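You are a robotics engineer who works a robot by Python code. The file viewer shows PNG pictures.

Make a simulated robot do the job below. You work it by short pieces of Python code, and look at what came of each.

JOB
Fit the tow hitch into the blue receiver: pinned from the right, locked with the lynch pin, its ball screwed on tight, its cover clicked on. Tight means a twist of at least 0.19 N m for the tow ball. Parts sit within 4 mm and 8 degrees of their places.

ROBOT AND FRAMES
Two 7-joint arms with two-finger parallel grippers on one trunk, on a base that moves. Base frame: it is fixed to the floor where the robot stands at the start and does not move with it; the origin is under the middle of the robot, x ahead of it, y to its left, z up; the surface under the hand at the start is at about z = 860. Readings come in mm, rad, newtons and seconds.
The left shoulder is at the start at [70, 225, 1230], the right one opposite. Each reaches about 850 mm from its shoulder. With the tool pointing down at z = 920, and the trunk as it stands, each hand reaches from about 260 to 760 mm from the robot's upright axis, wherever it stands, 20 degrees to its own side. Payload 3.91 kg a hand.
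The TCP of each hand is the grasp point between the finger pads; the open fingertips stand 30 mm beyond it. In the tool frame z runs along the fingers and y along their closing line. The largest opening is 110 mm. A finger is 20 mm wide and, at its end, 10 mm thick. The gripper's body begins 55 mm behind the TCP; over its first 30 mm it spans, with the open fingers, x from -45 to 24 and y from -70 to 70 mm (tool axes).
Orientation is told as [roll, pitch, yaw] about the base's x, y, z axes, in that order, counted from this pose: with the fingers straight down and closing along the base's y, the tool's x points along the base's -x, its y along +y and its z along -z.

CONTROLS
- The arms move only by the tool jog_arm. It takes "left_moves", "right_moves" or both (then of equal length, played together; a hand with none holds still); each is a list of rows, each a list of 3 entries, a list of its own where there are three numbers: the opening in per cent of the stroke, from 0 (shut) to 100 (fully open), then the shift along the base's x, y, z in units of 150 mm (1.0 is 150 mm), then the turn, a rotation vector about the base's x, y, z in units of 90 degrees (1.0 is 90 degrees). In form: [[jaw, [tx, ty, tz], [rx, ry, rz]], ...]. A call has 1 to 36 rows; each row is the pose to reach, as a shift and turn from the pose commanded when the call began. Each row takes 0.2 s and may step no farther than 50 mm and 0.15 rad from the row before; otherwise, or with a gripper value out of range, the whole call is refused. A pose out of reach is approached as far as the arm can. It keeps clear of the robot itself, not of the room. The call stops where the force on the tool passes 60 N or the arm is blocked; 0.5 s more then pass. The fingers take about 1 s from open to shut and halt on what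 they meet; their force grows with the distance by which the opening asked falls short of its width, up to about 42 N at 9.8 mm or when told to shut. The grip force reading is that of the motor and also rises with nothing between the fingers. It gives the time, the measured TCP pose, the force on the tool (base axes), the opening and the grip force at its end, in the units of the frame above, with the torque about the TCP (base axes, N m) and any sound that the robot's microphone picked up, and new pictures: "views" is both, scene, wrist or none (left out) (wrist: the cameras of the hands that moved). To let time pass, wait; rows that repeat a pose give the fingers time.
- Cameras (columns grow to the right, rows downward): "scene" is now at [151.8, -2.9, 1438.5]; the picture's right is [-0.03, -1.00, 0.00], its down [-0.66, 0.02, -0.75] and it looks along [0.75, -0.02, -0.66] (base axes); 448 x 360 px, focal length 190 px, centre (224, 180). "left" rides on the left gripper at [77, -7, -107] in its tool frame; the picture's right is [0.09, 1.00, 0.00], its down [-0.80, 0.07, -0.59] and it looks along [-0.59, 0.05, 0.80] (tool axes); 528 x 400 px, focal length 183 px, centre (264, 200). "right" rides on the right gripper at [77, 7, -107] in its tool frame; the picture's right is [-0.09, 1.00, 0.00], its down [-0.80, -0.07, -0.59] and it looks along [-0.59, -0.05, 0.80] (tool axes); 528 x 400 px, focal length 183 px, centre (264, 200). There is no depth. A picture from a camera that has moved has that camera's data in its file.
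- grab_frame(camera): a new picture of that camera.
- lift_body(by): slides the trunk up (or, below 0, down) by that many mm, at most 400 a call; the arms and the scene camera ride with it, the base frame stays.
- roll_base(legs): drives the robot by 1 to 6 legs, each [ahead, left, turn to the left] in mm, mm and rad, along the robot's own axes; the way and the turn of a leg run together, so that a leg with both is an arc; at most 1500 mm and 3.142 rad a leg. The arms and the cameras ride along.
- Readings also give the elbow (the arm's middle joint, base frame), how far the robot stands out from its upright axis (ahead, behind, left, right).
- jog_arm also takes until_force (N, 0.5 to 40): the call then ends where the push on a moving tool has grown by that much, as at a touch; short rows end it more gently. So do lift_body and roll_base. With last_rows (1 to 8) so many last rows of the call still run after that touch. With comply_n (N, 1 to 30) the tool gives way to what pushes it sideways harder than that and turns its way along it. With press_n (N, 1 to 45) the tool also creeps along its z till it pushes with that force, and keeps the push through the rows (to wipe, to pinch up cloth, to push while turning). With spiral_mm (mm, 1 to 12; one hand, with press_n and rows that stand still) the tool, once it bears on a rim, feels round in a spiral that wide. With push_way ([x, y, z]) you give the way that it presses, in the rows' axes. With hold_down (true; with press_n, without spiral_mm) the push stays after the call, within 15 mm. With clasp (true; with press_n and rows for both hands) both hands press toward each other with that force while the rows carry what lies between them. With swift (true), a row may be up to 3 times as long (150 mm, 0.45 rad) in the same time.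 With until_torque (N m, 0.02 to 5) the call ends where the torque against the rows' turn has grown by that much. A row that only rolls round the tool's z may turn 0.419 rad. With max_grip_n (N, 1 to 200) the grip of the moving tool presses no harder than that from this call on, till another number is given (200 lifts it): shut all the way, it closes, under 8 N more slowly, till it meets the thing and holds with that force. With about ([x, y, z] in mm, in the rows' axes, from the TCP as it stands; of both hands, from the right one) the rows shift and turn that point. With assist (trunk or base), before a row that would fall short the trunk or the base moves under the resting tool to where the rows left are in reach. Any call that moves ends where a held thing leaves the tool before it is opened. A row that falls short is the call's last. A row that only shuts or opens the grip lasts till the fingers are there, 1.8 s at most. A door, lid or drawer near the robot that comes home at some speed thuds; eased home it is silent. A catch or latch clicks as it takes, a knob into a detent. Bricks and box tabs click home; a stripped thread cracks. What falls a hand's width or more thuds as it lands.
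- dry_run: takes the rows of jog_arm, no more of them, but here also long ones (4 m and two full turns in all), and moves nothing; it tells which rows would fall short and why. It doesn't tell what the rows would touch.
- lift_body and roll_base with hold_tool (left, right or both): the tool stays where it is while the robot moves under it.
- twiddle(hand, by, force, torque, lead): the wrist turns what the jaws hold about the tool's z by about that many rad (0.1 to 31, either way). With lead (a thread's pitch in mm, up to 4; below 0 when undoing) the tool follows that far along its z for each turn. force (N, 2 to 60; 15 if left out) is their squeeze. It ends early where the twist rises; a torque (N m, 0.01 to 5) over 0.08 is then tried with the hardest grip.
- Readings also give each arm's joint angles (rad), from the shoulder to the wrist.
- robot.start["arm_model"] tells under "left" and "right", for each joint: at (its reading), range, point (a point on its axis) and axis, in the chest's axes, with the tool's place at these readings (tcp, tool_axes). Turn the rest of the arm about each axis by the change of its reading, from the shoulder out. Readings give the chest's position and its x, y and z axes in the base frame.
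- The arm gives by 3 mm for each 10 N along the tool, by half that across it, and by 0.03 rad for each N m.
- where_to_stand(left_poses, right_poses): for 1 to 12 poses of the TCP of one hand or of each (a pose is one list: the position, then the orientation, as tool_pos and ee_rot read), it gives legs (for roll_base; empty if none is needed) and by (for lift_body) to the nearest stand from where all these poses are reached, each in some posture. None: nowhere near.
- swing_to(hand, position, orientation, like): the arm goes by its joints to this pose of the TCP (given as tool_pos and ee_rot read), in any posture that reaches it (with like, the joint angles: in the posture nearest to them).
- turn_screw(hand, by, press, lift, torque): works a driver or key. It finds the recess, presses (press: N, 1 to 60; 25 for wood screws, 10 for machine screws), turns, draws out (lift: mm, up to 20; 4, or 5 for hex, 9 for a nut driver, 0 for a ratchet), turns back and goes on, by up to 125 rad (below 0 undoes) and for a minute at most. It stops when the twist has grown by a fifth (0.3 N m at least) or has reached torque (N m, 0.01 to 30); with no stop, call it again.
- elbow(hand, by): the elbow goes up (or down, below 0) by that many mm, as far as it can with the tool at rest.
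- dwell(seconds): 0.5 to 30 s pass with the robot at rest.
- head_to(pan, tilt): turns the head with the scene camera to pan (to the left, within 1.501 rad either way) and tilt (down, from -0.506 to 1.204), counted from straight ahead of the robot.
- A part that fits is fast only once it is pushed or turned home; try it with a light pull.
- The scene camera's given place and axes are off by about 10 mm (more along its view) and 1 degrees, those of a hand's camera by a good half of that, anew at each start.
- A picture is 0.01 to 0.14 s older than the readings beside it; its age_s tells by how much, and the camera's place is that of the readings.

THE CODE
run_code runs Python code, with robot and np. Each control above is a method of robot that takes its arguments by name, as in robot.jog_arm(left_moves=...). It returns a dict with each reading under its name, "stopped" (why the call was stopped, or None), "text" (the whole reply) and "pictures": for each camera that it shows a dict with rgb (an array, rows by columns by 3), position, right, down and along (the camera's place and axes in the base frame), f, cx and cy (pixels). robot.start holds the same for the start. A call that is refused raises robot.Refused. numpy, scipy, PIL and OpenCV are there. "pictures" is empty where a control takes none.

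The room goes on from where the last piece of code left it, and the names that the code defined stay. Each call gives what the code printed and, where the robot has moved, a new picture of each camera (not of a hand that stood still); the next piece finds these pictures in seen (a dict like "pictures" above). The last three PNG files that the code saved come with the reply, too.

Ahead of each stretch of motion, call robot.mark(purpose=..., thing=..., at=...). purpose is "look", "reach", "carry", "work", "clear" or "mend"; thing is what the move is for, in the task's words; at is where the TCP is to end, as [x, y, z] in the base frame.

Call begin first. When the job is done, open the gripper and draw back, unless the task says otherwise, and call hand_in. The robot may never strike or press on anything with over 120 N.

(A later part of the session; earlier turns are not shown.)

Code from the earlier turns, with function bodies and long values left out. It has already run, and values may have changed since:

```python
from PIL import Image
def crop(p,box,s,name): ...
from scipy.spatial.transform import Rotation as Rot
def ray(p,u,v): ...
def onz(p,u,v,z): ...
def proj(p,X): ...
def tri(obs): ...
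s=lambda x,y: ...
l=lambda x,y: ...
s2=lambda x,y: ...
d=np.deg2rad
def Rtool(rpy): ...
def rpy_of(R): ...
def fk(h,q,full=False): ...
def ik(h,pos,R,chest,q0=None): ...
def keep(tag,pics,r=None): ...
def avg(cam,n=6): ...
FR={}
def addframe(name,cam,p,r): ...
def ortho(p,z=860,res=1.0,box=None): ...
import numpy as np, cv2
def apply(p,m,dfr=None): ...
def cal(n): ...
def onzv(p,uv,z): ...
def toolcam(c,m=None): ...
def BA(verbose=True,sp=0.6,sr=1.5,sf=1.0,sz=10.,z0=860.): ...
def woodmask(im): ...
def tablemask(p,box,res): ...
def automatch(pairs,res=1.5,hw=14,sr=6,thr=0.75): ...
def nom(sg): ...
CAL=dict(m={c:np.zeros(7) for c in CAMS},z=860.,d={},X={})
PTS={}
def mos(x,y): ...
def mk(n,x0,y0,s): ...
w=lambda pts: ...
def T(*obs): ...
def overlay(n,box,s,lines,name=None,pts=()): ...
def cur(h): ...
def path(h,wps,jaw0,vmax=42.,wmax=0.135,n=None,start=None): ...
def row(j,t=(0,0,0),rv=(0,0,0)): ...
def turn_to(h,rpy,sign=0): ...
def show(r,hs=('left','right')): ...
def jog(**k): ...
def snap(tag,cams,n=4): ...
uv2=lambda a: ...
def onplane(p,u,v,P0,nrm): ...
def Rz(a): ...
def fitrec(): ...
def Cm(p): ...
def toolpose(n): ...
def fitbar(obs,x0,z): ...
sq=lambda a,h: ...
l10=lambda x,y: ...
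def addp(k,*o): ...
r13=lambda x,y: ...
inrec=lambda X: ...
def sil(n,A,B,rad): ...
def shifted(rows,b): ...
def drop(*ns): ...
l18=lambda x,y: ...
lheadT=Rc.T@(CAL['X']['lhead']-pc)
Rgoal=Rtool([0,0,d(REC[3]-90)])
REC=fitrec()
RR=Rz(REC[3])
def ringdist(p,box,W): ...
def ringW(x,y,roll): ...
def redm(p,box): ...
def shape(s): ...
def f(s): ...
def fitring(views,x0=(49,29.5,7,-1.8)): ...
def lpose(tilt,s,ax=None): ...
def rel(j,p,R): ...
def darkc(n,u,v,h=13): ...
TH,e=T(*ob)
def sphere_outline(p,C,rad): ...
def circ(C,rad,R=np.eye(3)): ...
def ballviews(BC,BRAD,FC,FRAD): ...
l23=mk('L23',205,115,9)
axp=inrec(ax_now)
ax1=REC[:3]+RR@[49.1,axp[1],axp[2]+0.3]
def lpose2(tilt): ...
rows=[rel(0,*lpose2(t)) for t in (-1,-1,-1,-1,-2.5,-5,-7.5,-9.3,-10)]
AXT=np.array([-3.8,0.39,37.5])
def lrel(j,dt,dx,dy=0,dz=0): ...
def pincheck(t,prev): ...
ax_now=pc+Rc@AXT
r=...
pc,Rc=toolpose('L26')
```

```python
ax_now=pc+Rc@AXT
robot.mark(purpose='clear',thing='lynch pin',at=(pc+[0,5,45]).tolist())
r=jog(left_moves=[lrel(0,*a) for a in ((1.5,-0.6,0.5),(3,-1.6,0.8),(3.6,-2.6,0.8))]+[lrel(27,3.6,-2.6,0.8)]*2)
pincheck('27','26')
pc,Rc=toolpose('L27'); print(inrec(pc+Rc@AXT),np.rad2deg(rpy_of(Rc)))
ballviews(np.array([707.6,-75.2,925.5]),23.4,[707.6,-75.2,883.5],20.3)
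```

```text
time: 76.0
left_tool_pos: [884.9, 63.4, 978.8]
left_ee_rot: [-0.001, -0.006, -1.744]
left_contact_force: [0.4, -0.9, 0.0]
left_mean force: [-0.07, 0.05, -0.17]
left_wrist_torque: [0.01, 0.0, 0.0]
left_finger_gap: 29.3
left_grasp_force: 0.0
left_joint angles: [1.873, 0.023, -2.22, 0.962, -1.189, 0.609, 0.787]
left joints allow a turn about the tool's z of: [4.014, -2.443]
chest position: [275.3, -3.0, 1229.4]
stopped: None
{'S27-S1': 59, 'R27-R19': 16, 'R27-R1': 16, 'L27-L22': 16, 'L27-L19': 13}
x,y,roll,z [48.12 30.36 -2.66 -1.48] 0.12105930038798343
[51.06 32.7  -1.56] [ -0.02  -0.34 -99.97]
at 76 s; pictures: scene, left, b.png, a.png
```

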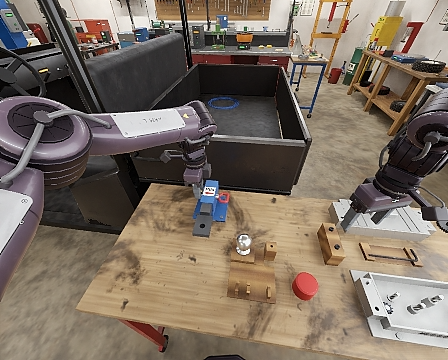

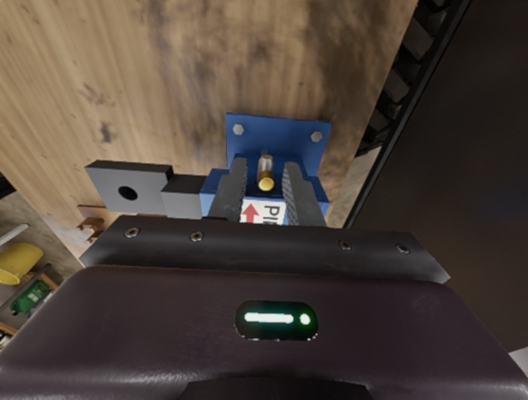

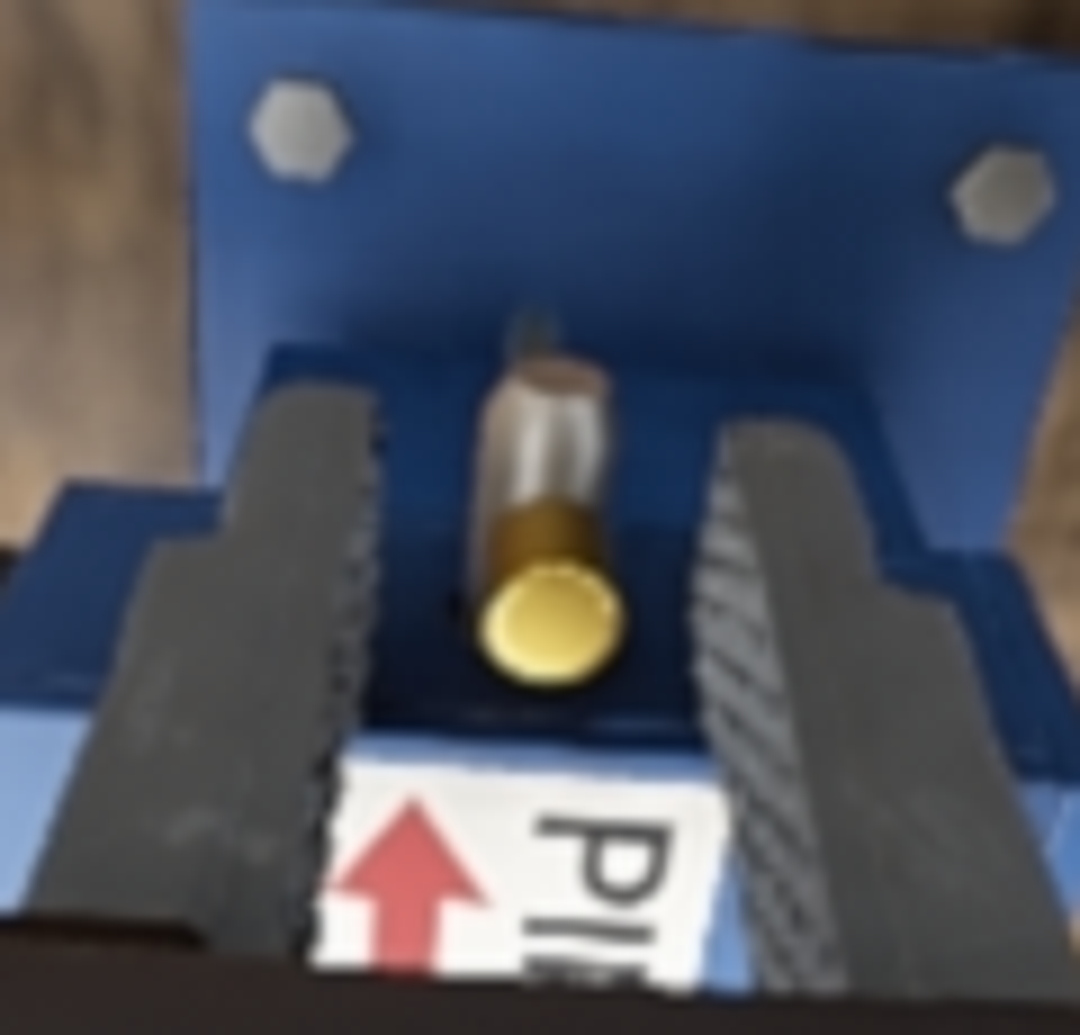

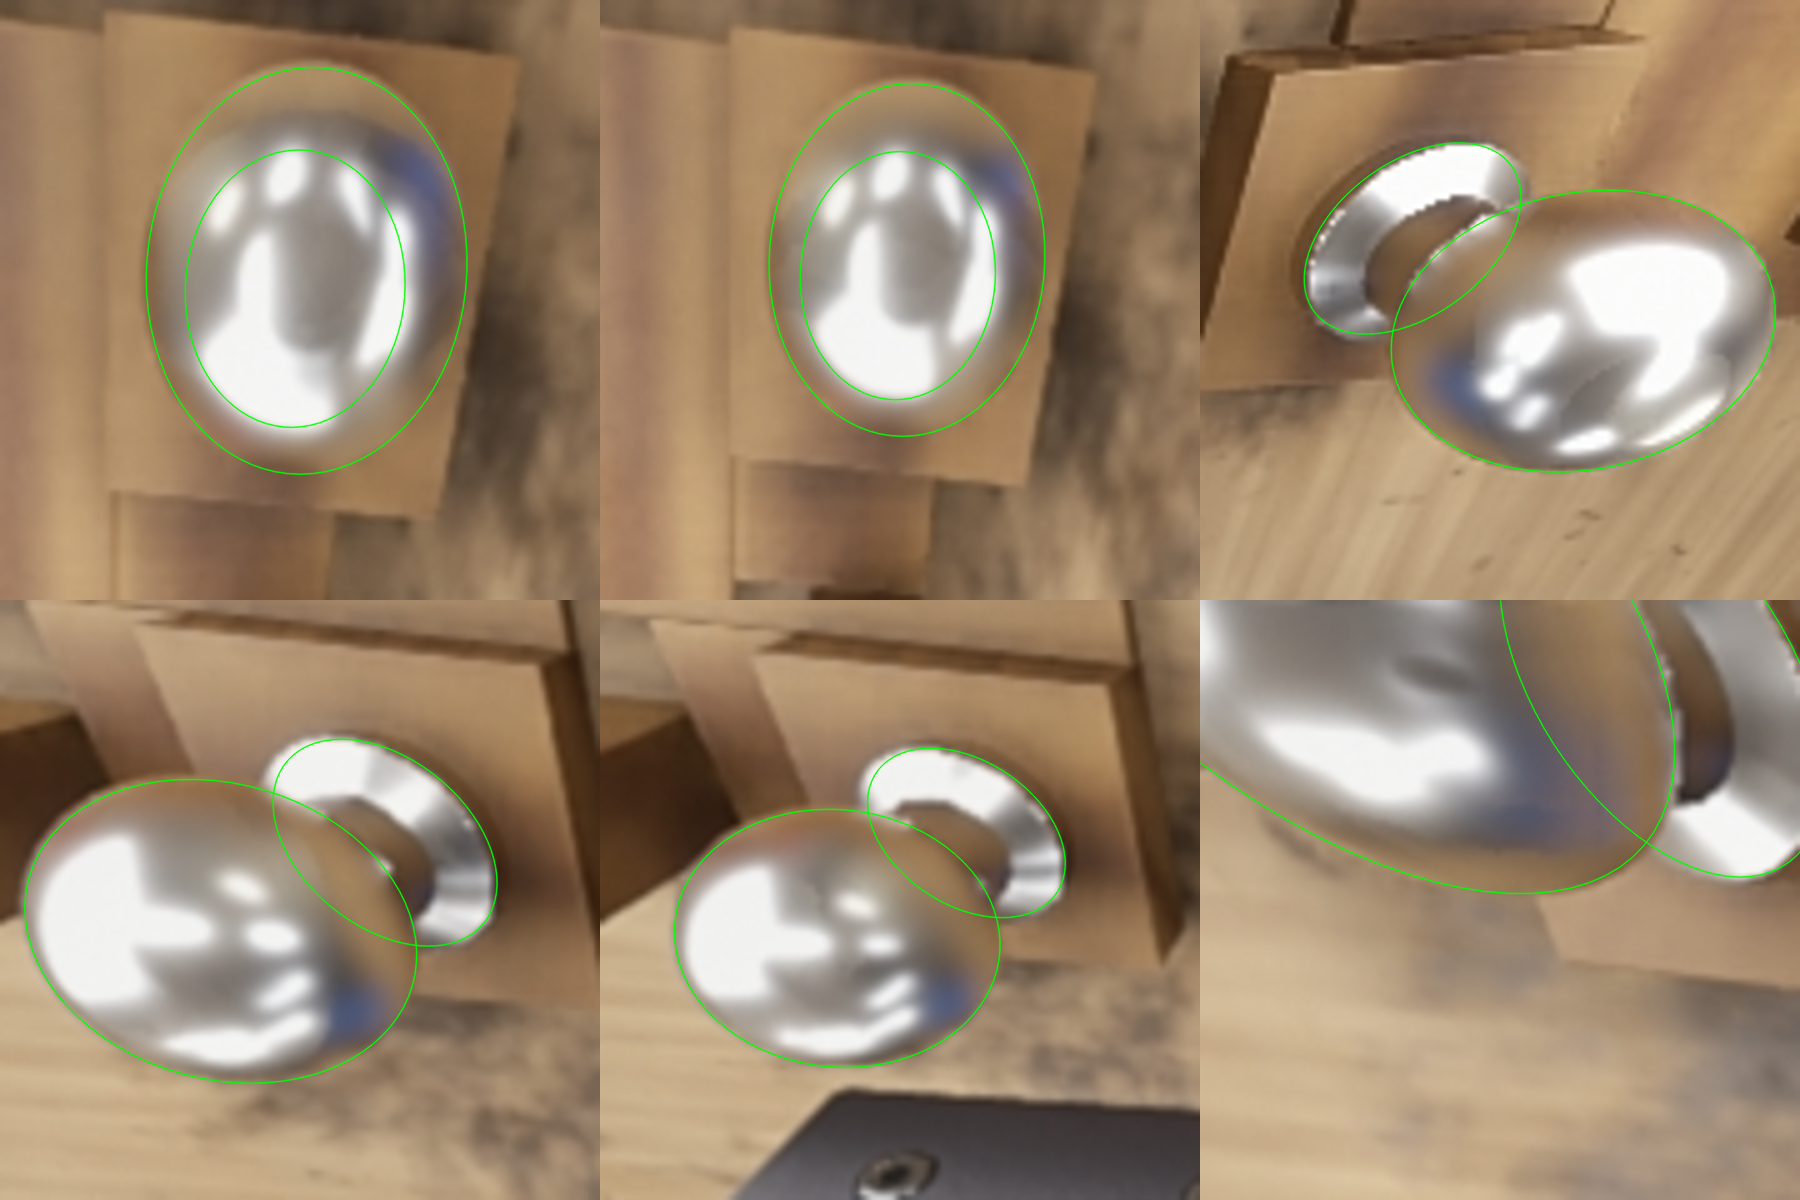

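```python
BC=np.array([707.6,-75.2,925.3]); GB=BC+[0,0,12]
Rgoal=Rtool([0,0,d(-25)]); rv=Rot.from_matrix(Rgoal@Rc.T).as_rotvec()
rows=path('left',[(pc+[0,3,30],rv*0,32),([795,-5,1030],rv*0.55,60),(GB+[3,2,55],rv,66),(GB,rv,62)],27,start=pc,vmax=36)
print(np.array([np.r_[pc+150*np.array(q[1]),q[0]] for q in rows]))
t=robot.dry_run(left_moves=rows)['text'];print(t,proj(cal('R27'),TH))
if t.startswith('every'):
    robot.mark(purpose='reach',thing='tow ball',at=GB.tolist())
    r=jog(left_moves=rows); snap('28',['left'])
    drop('L24','L25','L26','L21','L23','S23','R23')
    def prune():
        for k in list(PTS):
            for n in list(PTS[k]):
                if n not in FR: PTS[k].pop(n)
            if len(PTS[k])<2: PTS.pop(k)
    prune()
    automatch([('L28',n) for n in ('R1','S1','L16','L18','L7')]); BA(sz=1.5,verbose=False)
    pc,Rc=toolpose('L28'); print(pc,rpy_of(Rc),Rc.T@(BC-pc))
    overlay('L28',(180,110,350,240),6,[sphere_outline(cal('L28'),BC,23.4)],'a.png')
```

```text
[[ 885.38   63.95  991.37   28.56]
 [ 884.31   64.72 1013.55   34.49]
 [ 868.76   52.67 1022.03   43.03]
 [ 853.08   40.49 1025.54   48.12]
 [ 837.26   28.17 1027.71   52.25]
 [ 821.23   15.65 1029.1    55.74]
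 [ 804.88    2.81 1029.86   58.64]
 [ 787.96  -10.62 1029.69   60.76]
 [ 770.7   -24.57 1027.14   62.3 ]
 [ 753.19  -38.81 1022.56   63.6 ]
 [ 735.29  -53.4  1015.56   64.75]
 [ 716.25  -68.82 1002.5    65.79]
 [ 708.56  -74.56  971.2    64.78]
 [ 707.71  -75.13  948.61   62.96]
 [ 707.6   -75.2   937.3    62.  ]]
every row is in reach [[528.43 206.7 ]]
time: 79.5
left_tool_pos: [705.7, -74.4, 937.1]
left_ee_rot: [0.006, -0.001, -0.436]
left_contact_force: [-0.1, -0.1, -0.5]
left_wrist_torque: [-0.03, 0.0, -0.02]
left_finger_gap: 68.5
left_grasp_force: 0.1
left_joint angles: [1.834, -0.052, -1.967, 1.513, -1.178, 0.278, 2.707]
left joints allow a turn about the tool's z of: [2.793, -0.349]
chest position: [274.6, -2.8, 1230.1]
stopped: None
{'L28-R1': 4, 'L28-S1': 3}
[706.31 -74.34 935.47] [ 0.01 -0.   -0.44] [-1.52 -0.31 10.17]
at 80 s; pictures: scene, left, a.png
```

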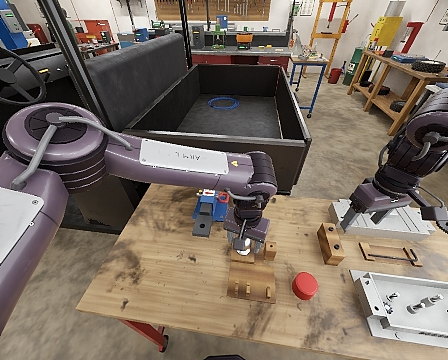

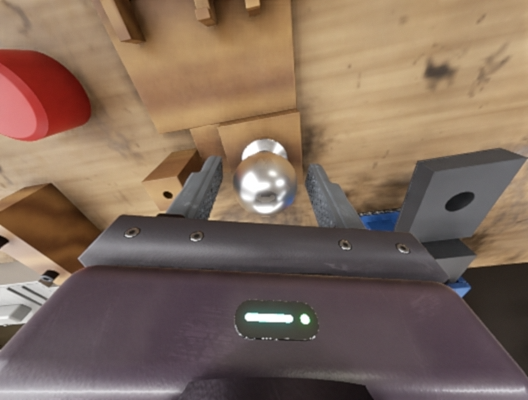

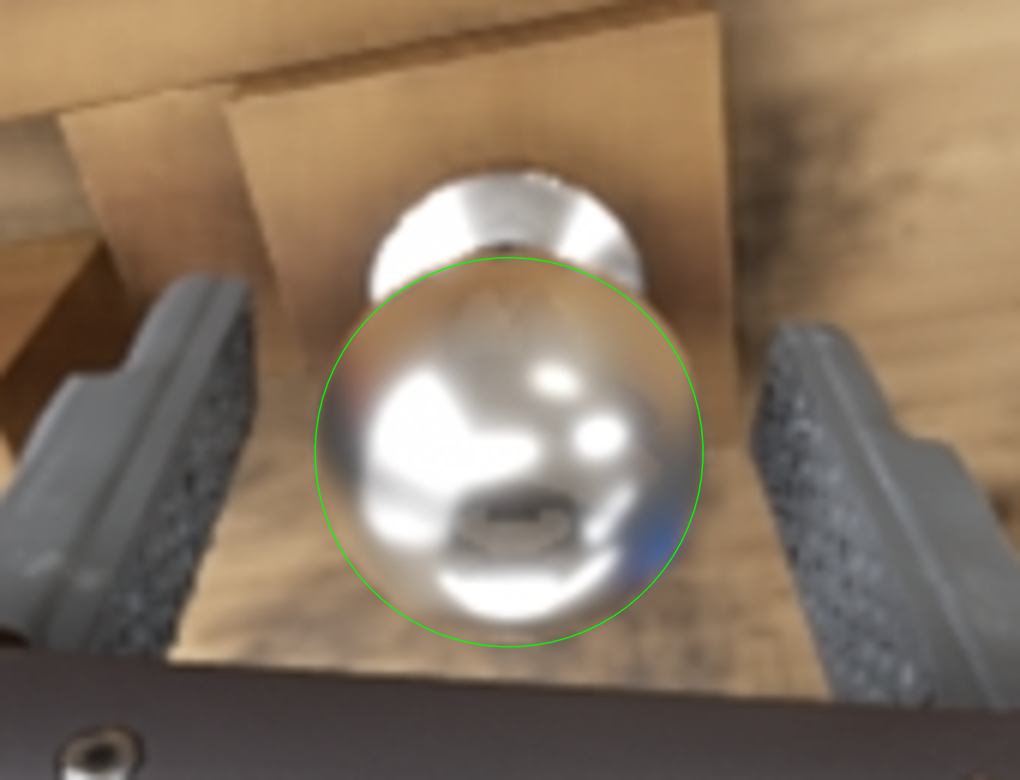

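```python
rv=Rot.from_matrix(Rgoal@Rc.T).as_rotvec(); D=Rc@[-1.3,-0.3,0]
r=jog(left_moves=[row(55,D,rv),row(0,D,rv),row(0,D,rv),row(0,D,rv)]); snap('29',['left'])
if r['stopped'] is None and 42<r['left_finger_gap']<50:
    robot.mark(purpose='carry',thing='tow ball',at=(TH+[0,0,70]).tolist())
    r=jog(left_moves=[row(0,[0,0,z]) for z in (3,10,21,36,54,70,80,85)]); snap('30',['left','right','scene'])
    Image.fromarray(np.hstack([FR[n]['p']['rgb'][120:230,215:315] for n in ('L29','L30')])).resize((1600,880),Image.BICUBIC).save('a.png')
    crop(FR['R30']['p'],(408,120,528,250),8,'b.png')
    crop(FR['S30']['p'],(220,205,280,270),15,'c.png')
```

```text
time: 80.8
left_tool_pos: [706.9, -74.8, 936.1]
left_ee_rot: [-0.002, 0.005, -0.437]
left_contact_force: [-0.9, 1.2, -0.3]
left_mean force: [-0.46, 0.27, 0.0]
left_wrist_torque: [0.0, -0.05, -0.01]
left_finger_gap: 46.5
left_grasp_force: 41.9
left_joint angles: [1.829, -0.051, -1.967, 1.503, -1.176, 0.286, 2.695]
left joints allow a turn about the tool's z of: [2.793, -0.349]
chest position: [274.6, -2.8, 1230.1]
stopped: None
time: 82.8
left_tool_pos: [707.3, -75.3, 1019.7]
left_ee_rot: [-0.004, 0.005, -0.437]
left_contact_force: [0.5, 0.0, -5.6]
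left_wrist_torque: [0.0, 0.0, 0.05]
left_finger_gap: 46.7
left_grasp_force: 41.7
left_joint angles: [1.998, -0.021, -1.874, 1.534, -1.271, 0.44, 2.693]
left joints allow a turn about the tool's z of: [3.316, -0.349]
chest position: [275.0, -2.9, 1229.9]
stopped: None
at 83 s; pictures: scene, left, a.png, b.png, c.png
```

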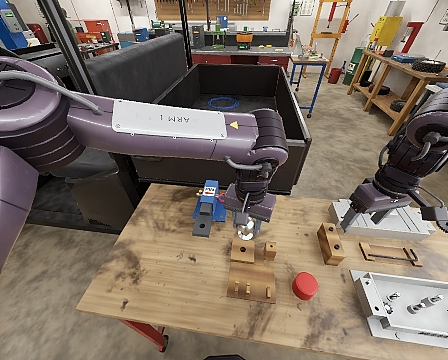

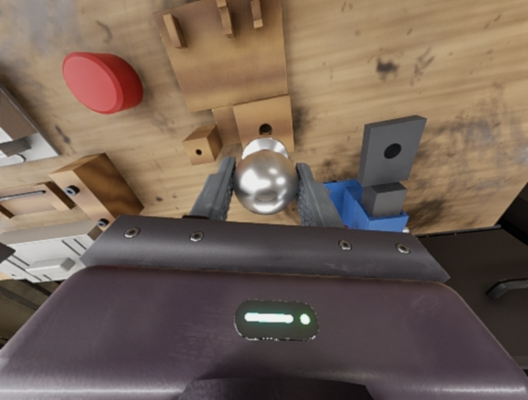

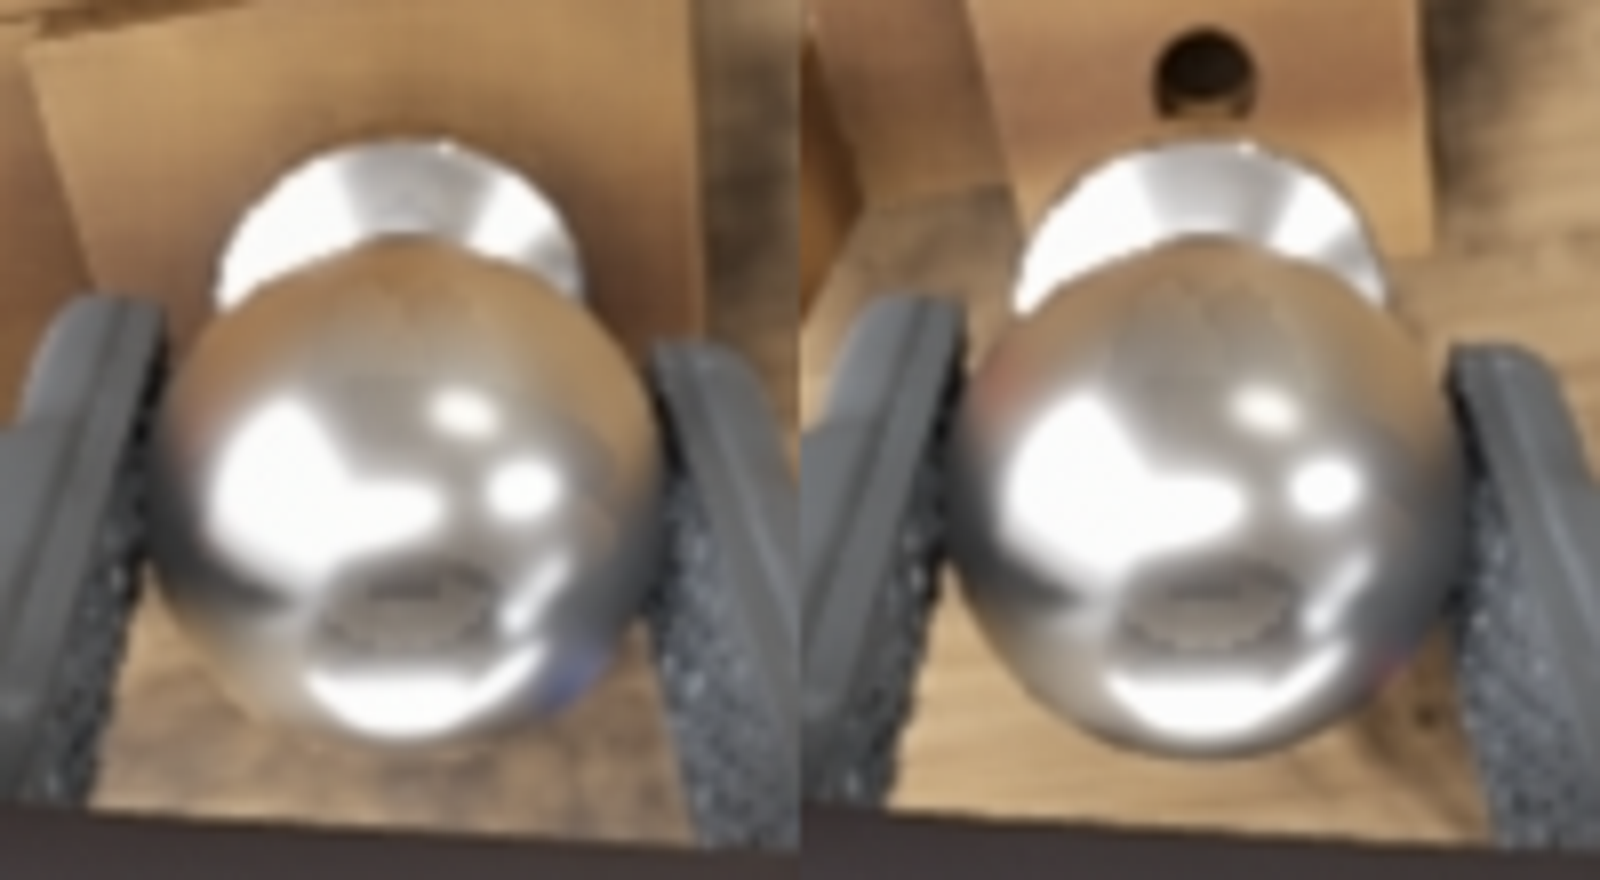

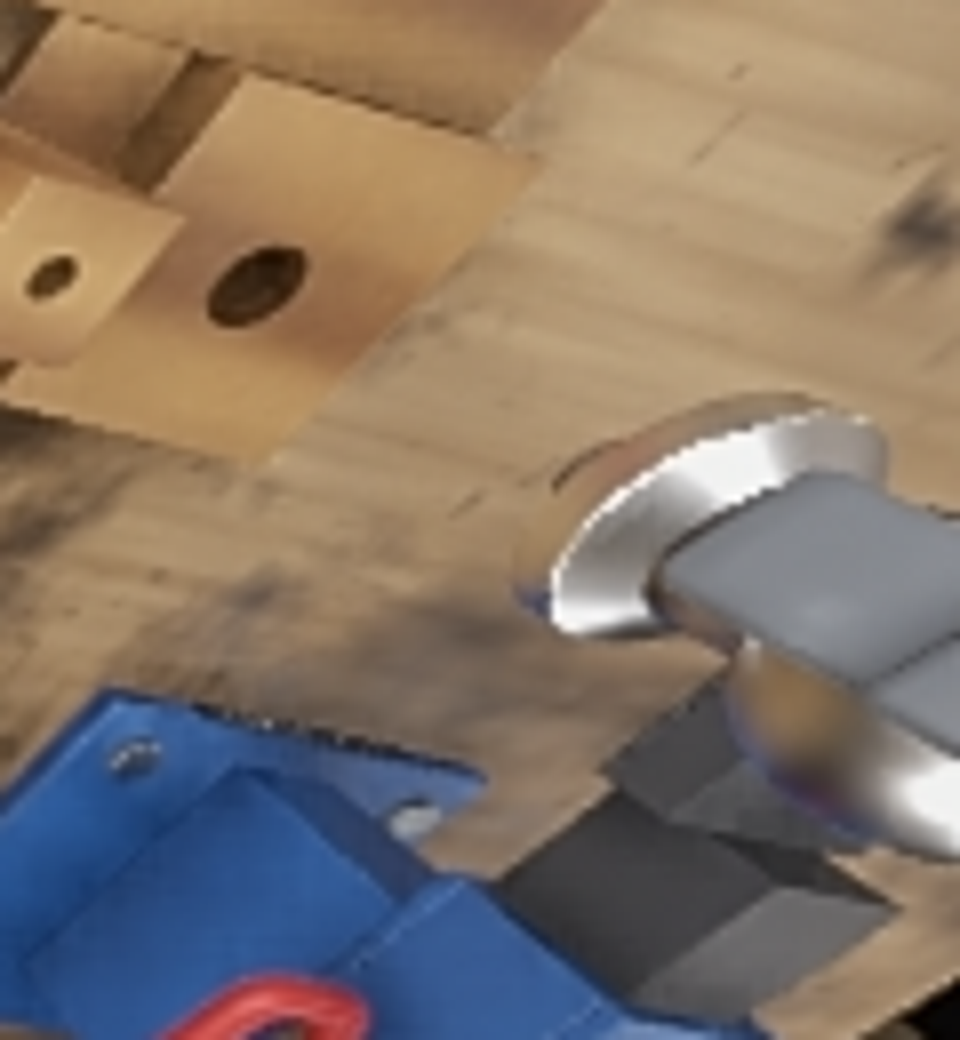

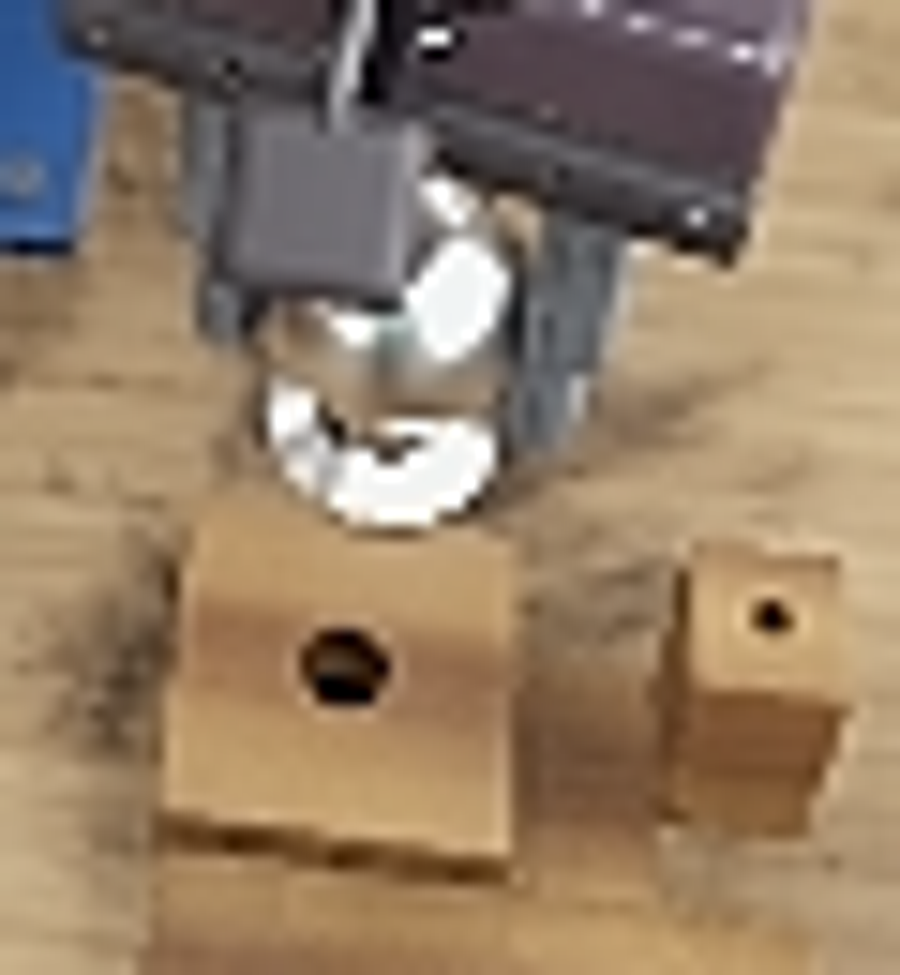

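```python
drop('S30','L28'); prune()
r30=mk('R30',408,120,8)
addp('ballblock',r30(257,287),mk('L30',215,120,8)(404,78))
automatch([(a,n) for a in ('L29','L30') for n in ('R1','S1','L0','L7')]+[('R30','R19')]); BA(sz=1.5,verbose=False)
BB=CAL['X']['ballblock'];print(BB)
p29,R29=toolpose('L29'); ballT=R29.T@(BC-p29); flT=R29.T@(np.r_[BC[:2],BB[2]]-p29); print(ballT,flT)
pc,Rc=toolpose('L30'); print(pc,rpy_of(Rc))
ob=[darkc('L27',127,192,14),darkc('L30',393,151,11),darkc('L22',129,187)]
print(T(*ob),TH,[onz(cal(n),*uv,TH[2]) for n,uv in ob])
overlay('R30',(460,155,528,215),16,[circ(pc+Rc@(flT+[0,0,z]),rad) for z,rad in ((-6,20.5),(0,20.5),(10,7.5),(14,7.5))],'a.png');
```

```text
{'L29-R1': 4, 'L29-S1': 3, 'L30-R1': 24, 'L30-S1': 23, 'L30-L0': 13, 'L30-L7': 3, 'R30-R19': 13}
[706.86 -75.13 878.65]
[ 0.05 -0.39 11.54] [-0.14 -0.24 58.19]
[ 708.06  -76.14 1021.9 ] [-0.    0.   -0.44]
(array([755.12,  46.95, 943.07]), [[-0.0, -0.3], [-0.1, 0.1], [-0.1, 0.2]]) [755.21  46.97 942.59] [array([754.55,  46.36, 942.59]), array([755.33,  47.34, 942.59]), array([754.88,  46.84, 942.59])]
at 83 s; pictures: a.png
```

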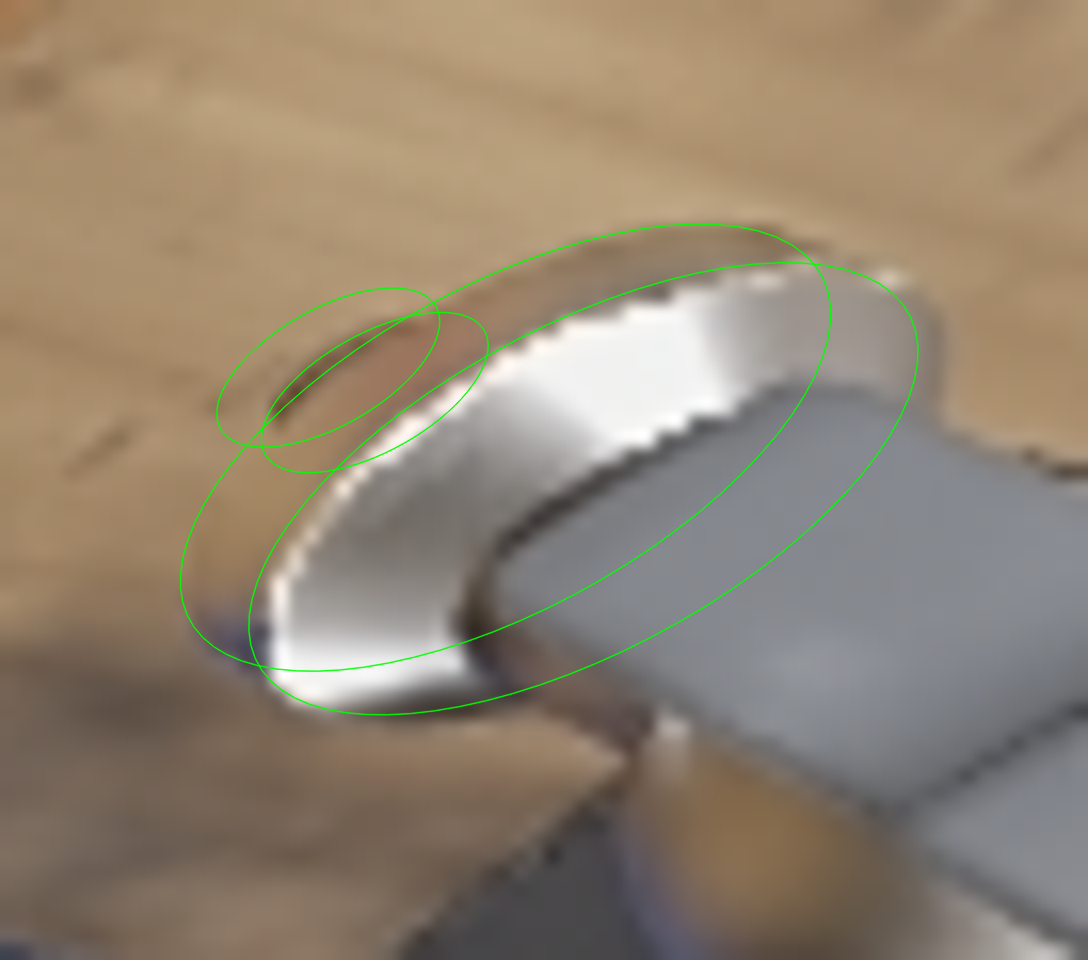

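```python
TH=np.array([755.1,46.95,942.8]); studT=np.array([0,-0.2,69.])
Rgoal=Rtool([0,0,d(-8)]); rv=Rot.from_matrix(Rgoal@Rc.T).as_rotvec()
PRE=TH+[0,0,5]-Rgoal@studT
rows=path('left',[((pc+PRE)/2+[0,10,14],rv*0.6,0),(PRE,rv,0)],0,start=pc,vmax=26)
t=robot.dry_run(left_moves=rows+[row(0,PRE-pc-[0,0,10],rv+[0,0,-a]) for a in (1,2,3,4,5,5.6)])['text'];print(t)
r=jog(left_moves=rows); snap('31',['left'])
drop('L29','R30','L27','R27','S27');prune()
automatch([('L31',n) for n in ('R1','S1','L0','L7','L1')]); BA(sz=1.5,verbose=False)
pc,Rc=toolpose('L31'); print(pc,rpy_of(Rc)*1000,'stud-hole',pc+Rc@studT-TH)
tong=[REC[:3]+RR@[a,b,-1.8] for a,b in ((-35,-25.5),(-102.2,-25.9),(-102.2,23.7),(-35,24))]
overlay('L31',(200,100,330,230),8,[tong,sphere_outline(cal('L31'),pc+Rc@ballT,23.4),circ(pc+Rc@(flT-[0,0,6.5]),20.3)],'a.png');
```

```text
every row is in reach
time: 84.9
left_tool_pos: [756.0, 47.2, 1016.0]
left_ee_rot: [-0.002, -0.001, -0.14]
left_contact_force: [-1.0, -0.8, -5.6]
left_wrist_torque: [0.01, -0.01, 0.0]
left_finger_gap: 46.7
left_grasp_force: 41.7
left_joint angles: [2.046, 0.288, -2.018, 1.665, -1.223, 0.419, 2.784]
left joints allow a turn about the tool's z of: [6.109, -0.175]
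chest position: [274.3, -1.3, 1230.0]
stopped: None
{'L31-R1': 44, 'L31-S1': 46, 'L31-L0': 39, 'L31-L7': 31, 'L31-L1': 40}
[ 754.88   46.49 1016.74] [  -0.95   -0.86 -140.61] stud-hole [-0.2  -0.73  4.94]
at 85 s; pictures: scene, left, a.png
```

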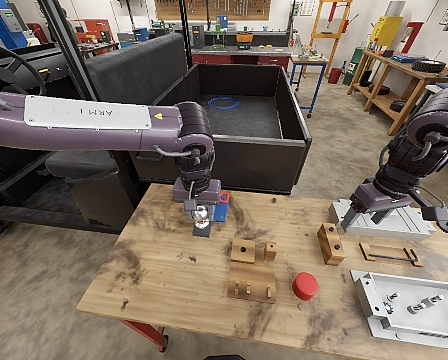

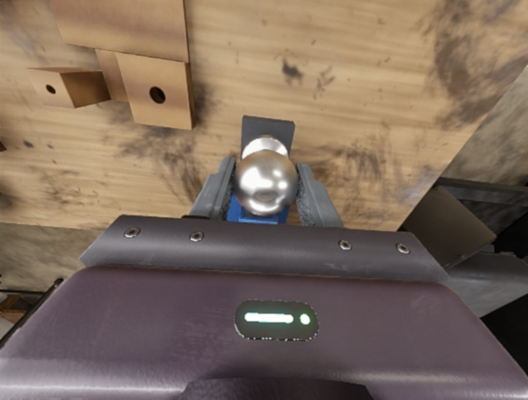

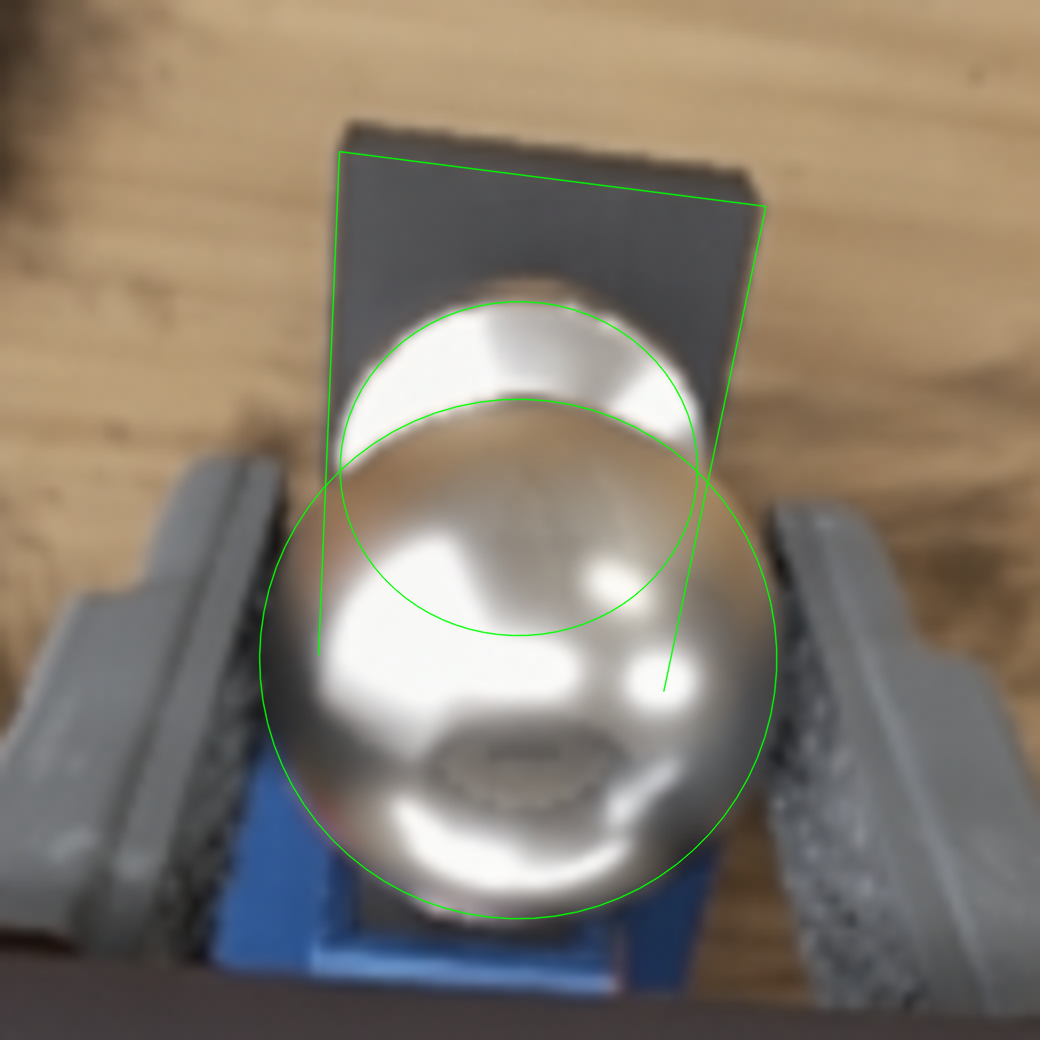

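```python
r=jog(left_moves=[row(0,[0.2,0.3,-z]) for z in (1.5,3.5,5.5,7.5,9.5,11.5,13,14.5,16,17.5,19,20)],until_force=6)
snap('32',['left','right','scene'])
automatch([('L32',n) for n in ('R1','S1','L31')]+[('R32','R19'),('S32','S1')]); BA(sz=1.5,verbose=False)
pc,Rc=toolpose('L32'); print(pc,rpy_of(Rc)*1000,'stud-hole',pc+Rc@studT-TH)
overlay('L32',(200,100,330,230),8,[tong,sphere_outline(cal('L32'),pc+Rc@ballT,23.4),circ(pc+Rc@(flT-[0,0,6.5]),20.3)],'a.png');
crop(FR['R32']['p'],(448,170,528,260),11,'b.png')
```

```text
time: 86.9
left_tool_pos: [755.2, 49.0, 1007.9]
left_ee_rot: [-0.004, 0.001, -0.14]
left_contact_force: [-1.3, 0.3, -3.2]
left_wrist_torque: [-0.06, 0.05, 0.02]
left_finger_gap: 46.7
left_grasp_force: 41.6
left_joint angles: [2.026, 0.291, -2.023, 1.665, -1.215, 0.403, 2.78]
left joints allow a turn about the tool's z of: [6.109, -0.175]
chest position: [274.4, -2.5, 1229.7]
stopped in row 8 (left hand): the force on the tool changed by as much as was asked; the commanded pose now lies on the row's line, as far along as the tool got
stopped: stopped in row 8 (left hand): the force on the tool changed by as much as was asked; the commanded pose now lies on the row's line, as far along as the tool got
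{'L32-R1': 37, 'L32-S1': 38, 'L32-L31': 42, 'R32-R19': 16, 'S32-S1': 58}
[ 754.65   48.13 1008.09] [  -4.14    1.72 -140.82] stud-hole [-0.63  0.72 -3.71]
at 87 s; pictures: scene, left, a.png, b.png
```

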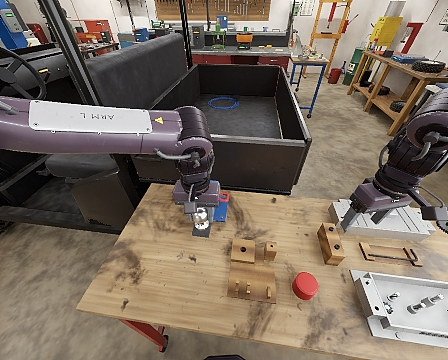

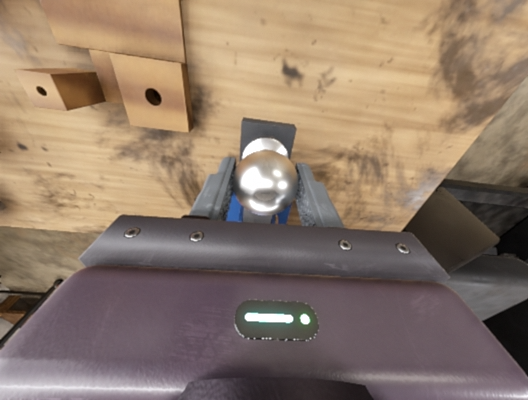

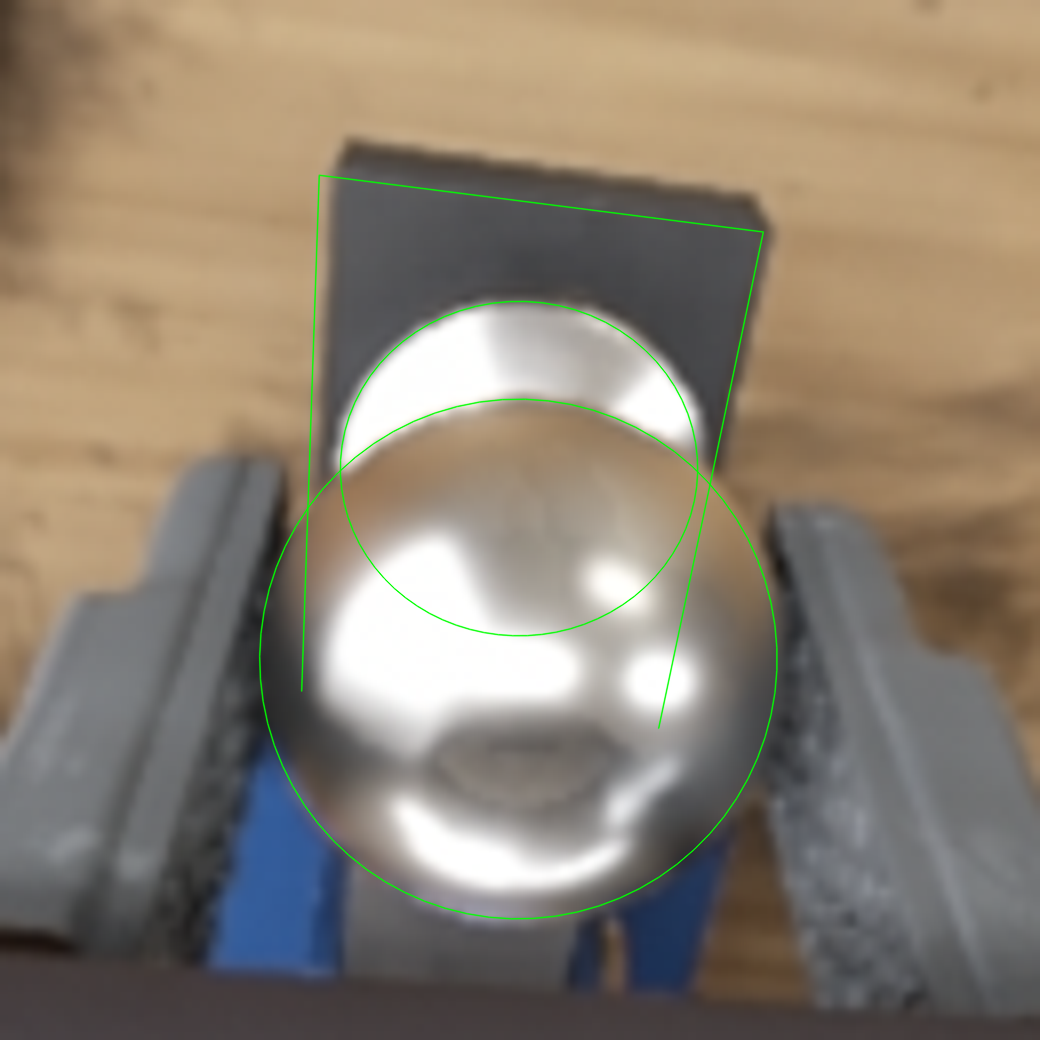

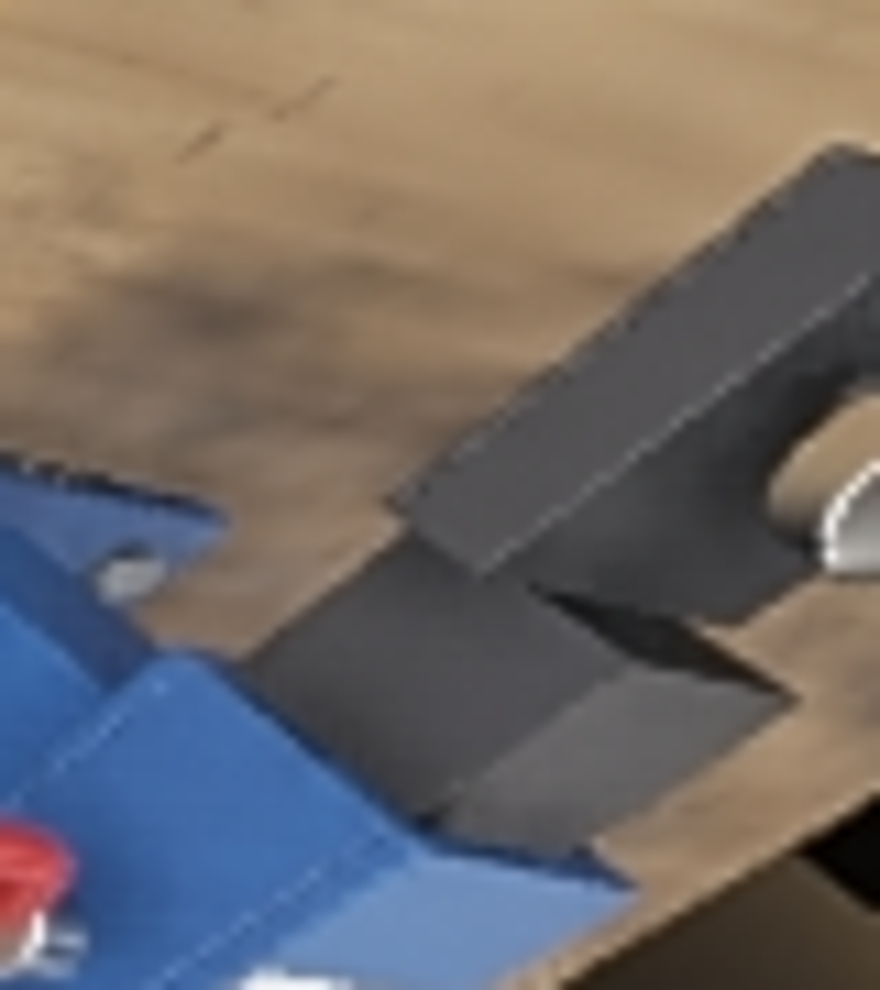

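```python
robot.mark(purpose='work',thing='tow ball',at=(TH+[0,0,57]).tolist())
ang=np.cumsum([0.12,0.24]+[0.33]*15+[0.24,0.12])
r=jog(left_moves=[row(0,[0,0,0],[0,0,-a]) for a in ang],press_n=3,until_torque=0.25)
snap('33',['left','right','scene'])
automatch([('L33',n) for n in ('R1','S1','L31')]+[('R33','R19'),('S33','S1')]); BA(sz=1.5,verbose=False)
pc,Rc=toolpose('L33'); print(ang[-1],pc,rpy_of(Rc)*1000,'stud-hole',pc+Rc@studT-TH)
overlay('L33',(200,100,330,230),8,[tong,sphere_outline(cal('L33'),pc+Rc@ballT,23.4),circ(pc+Rc@(flT-[0,0,6.5]),20.3)],'a.png');
crop(FR['R33']['p'],(448,170,528,260),11,'b.png')
for t in ('32','33'): fitring([('R'+t,(420,236,455,265),2.5)],(49,30,3,-2))
```

```text
time: 91.1
left_tool_pos: [753.9, 48.6, 1006.6]
left_ee_rot: [-0.004, -0.007, 0.474]
left_contact_force: [-1.8, 0.7, -1.9]
left_wrist_torque: [-0.22, -0.09, 0.05]
left_finger_gap: 46.7
left_grasp_force: 41.6
left_joint angles: [2.423, -0.016, -2.576, 1.773, -0.454, 0.663, -2.51]
left joints allow a turn about the tool's z of: [0.349, -5.934]
chest position: [274.0, -2.8, 1229.8]
stopped: None
{'L33-R1': 22, 'L33-S1': 25, 'L33-L31': 20, 'R33-R19': 15, 'S33-S1': 57}
5.670000000000001 [ 755.58   47.18 1007.  ] [ -2.75  -4.66 472.57] stud-hole [ 0.95  0.03 -4.8 ]
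x,y,roll,z [ 50.78  33.15 -11.91  -3.26] 0.10528757767915037
x,y,roll,z [ 51.79  34.48 -11.82  -4.6 ] 0.1025837656410589
at 91 s; pictures: scene, left, a.png, b.png
```

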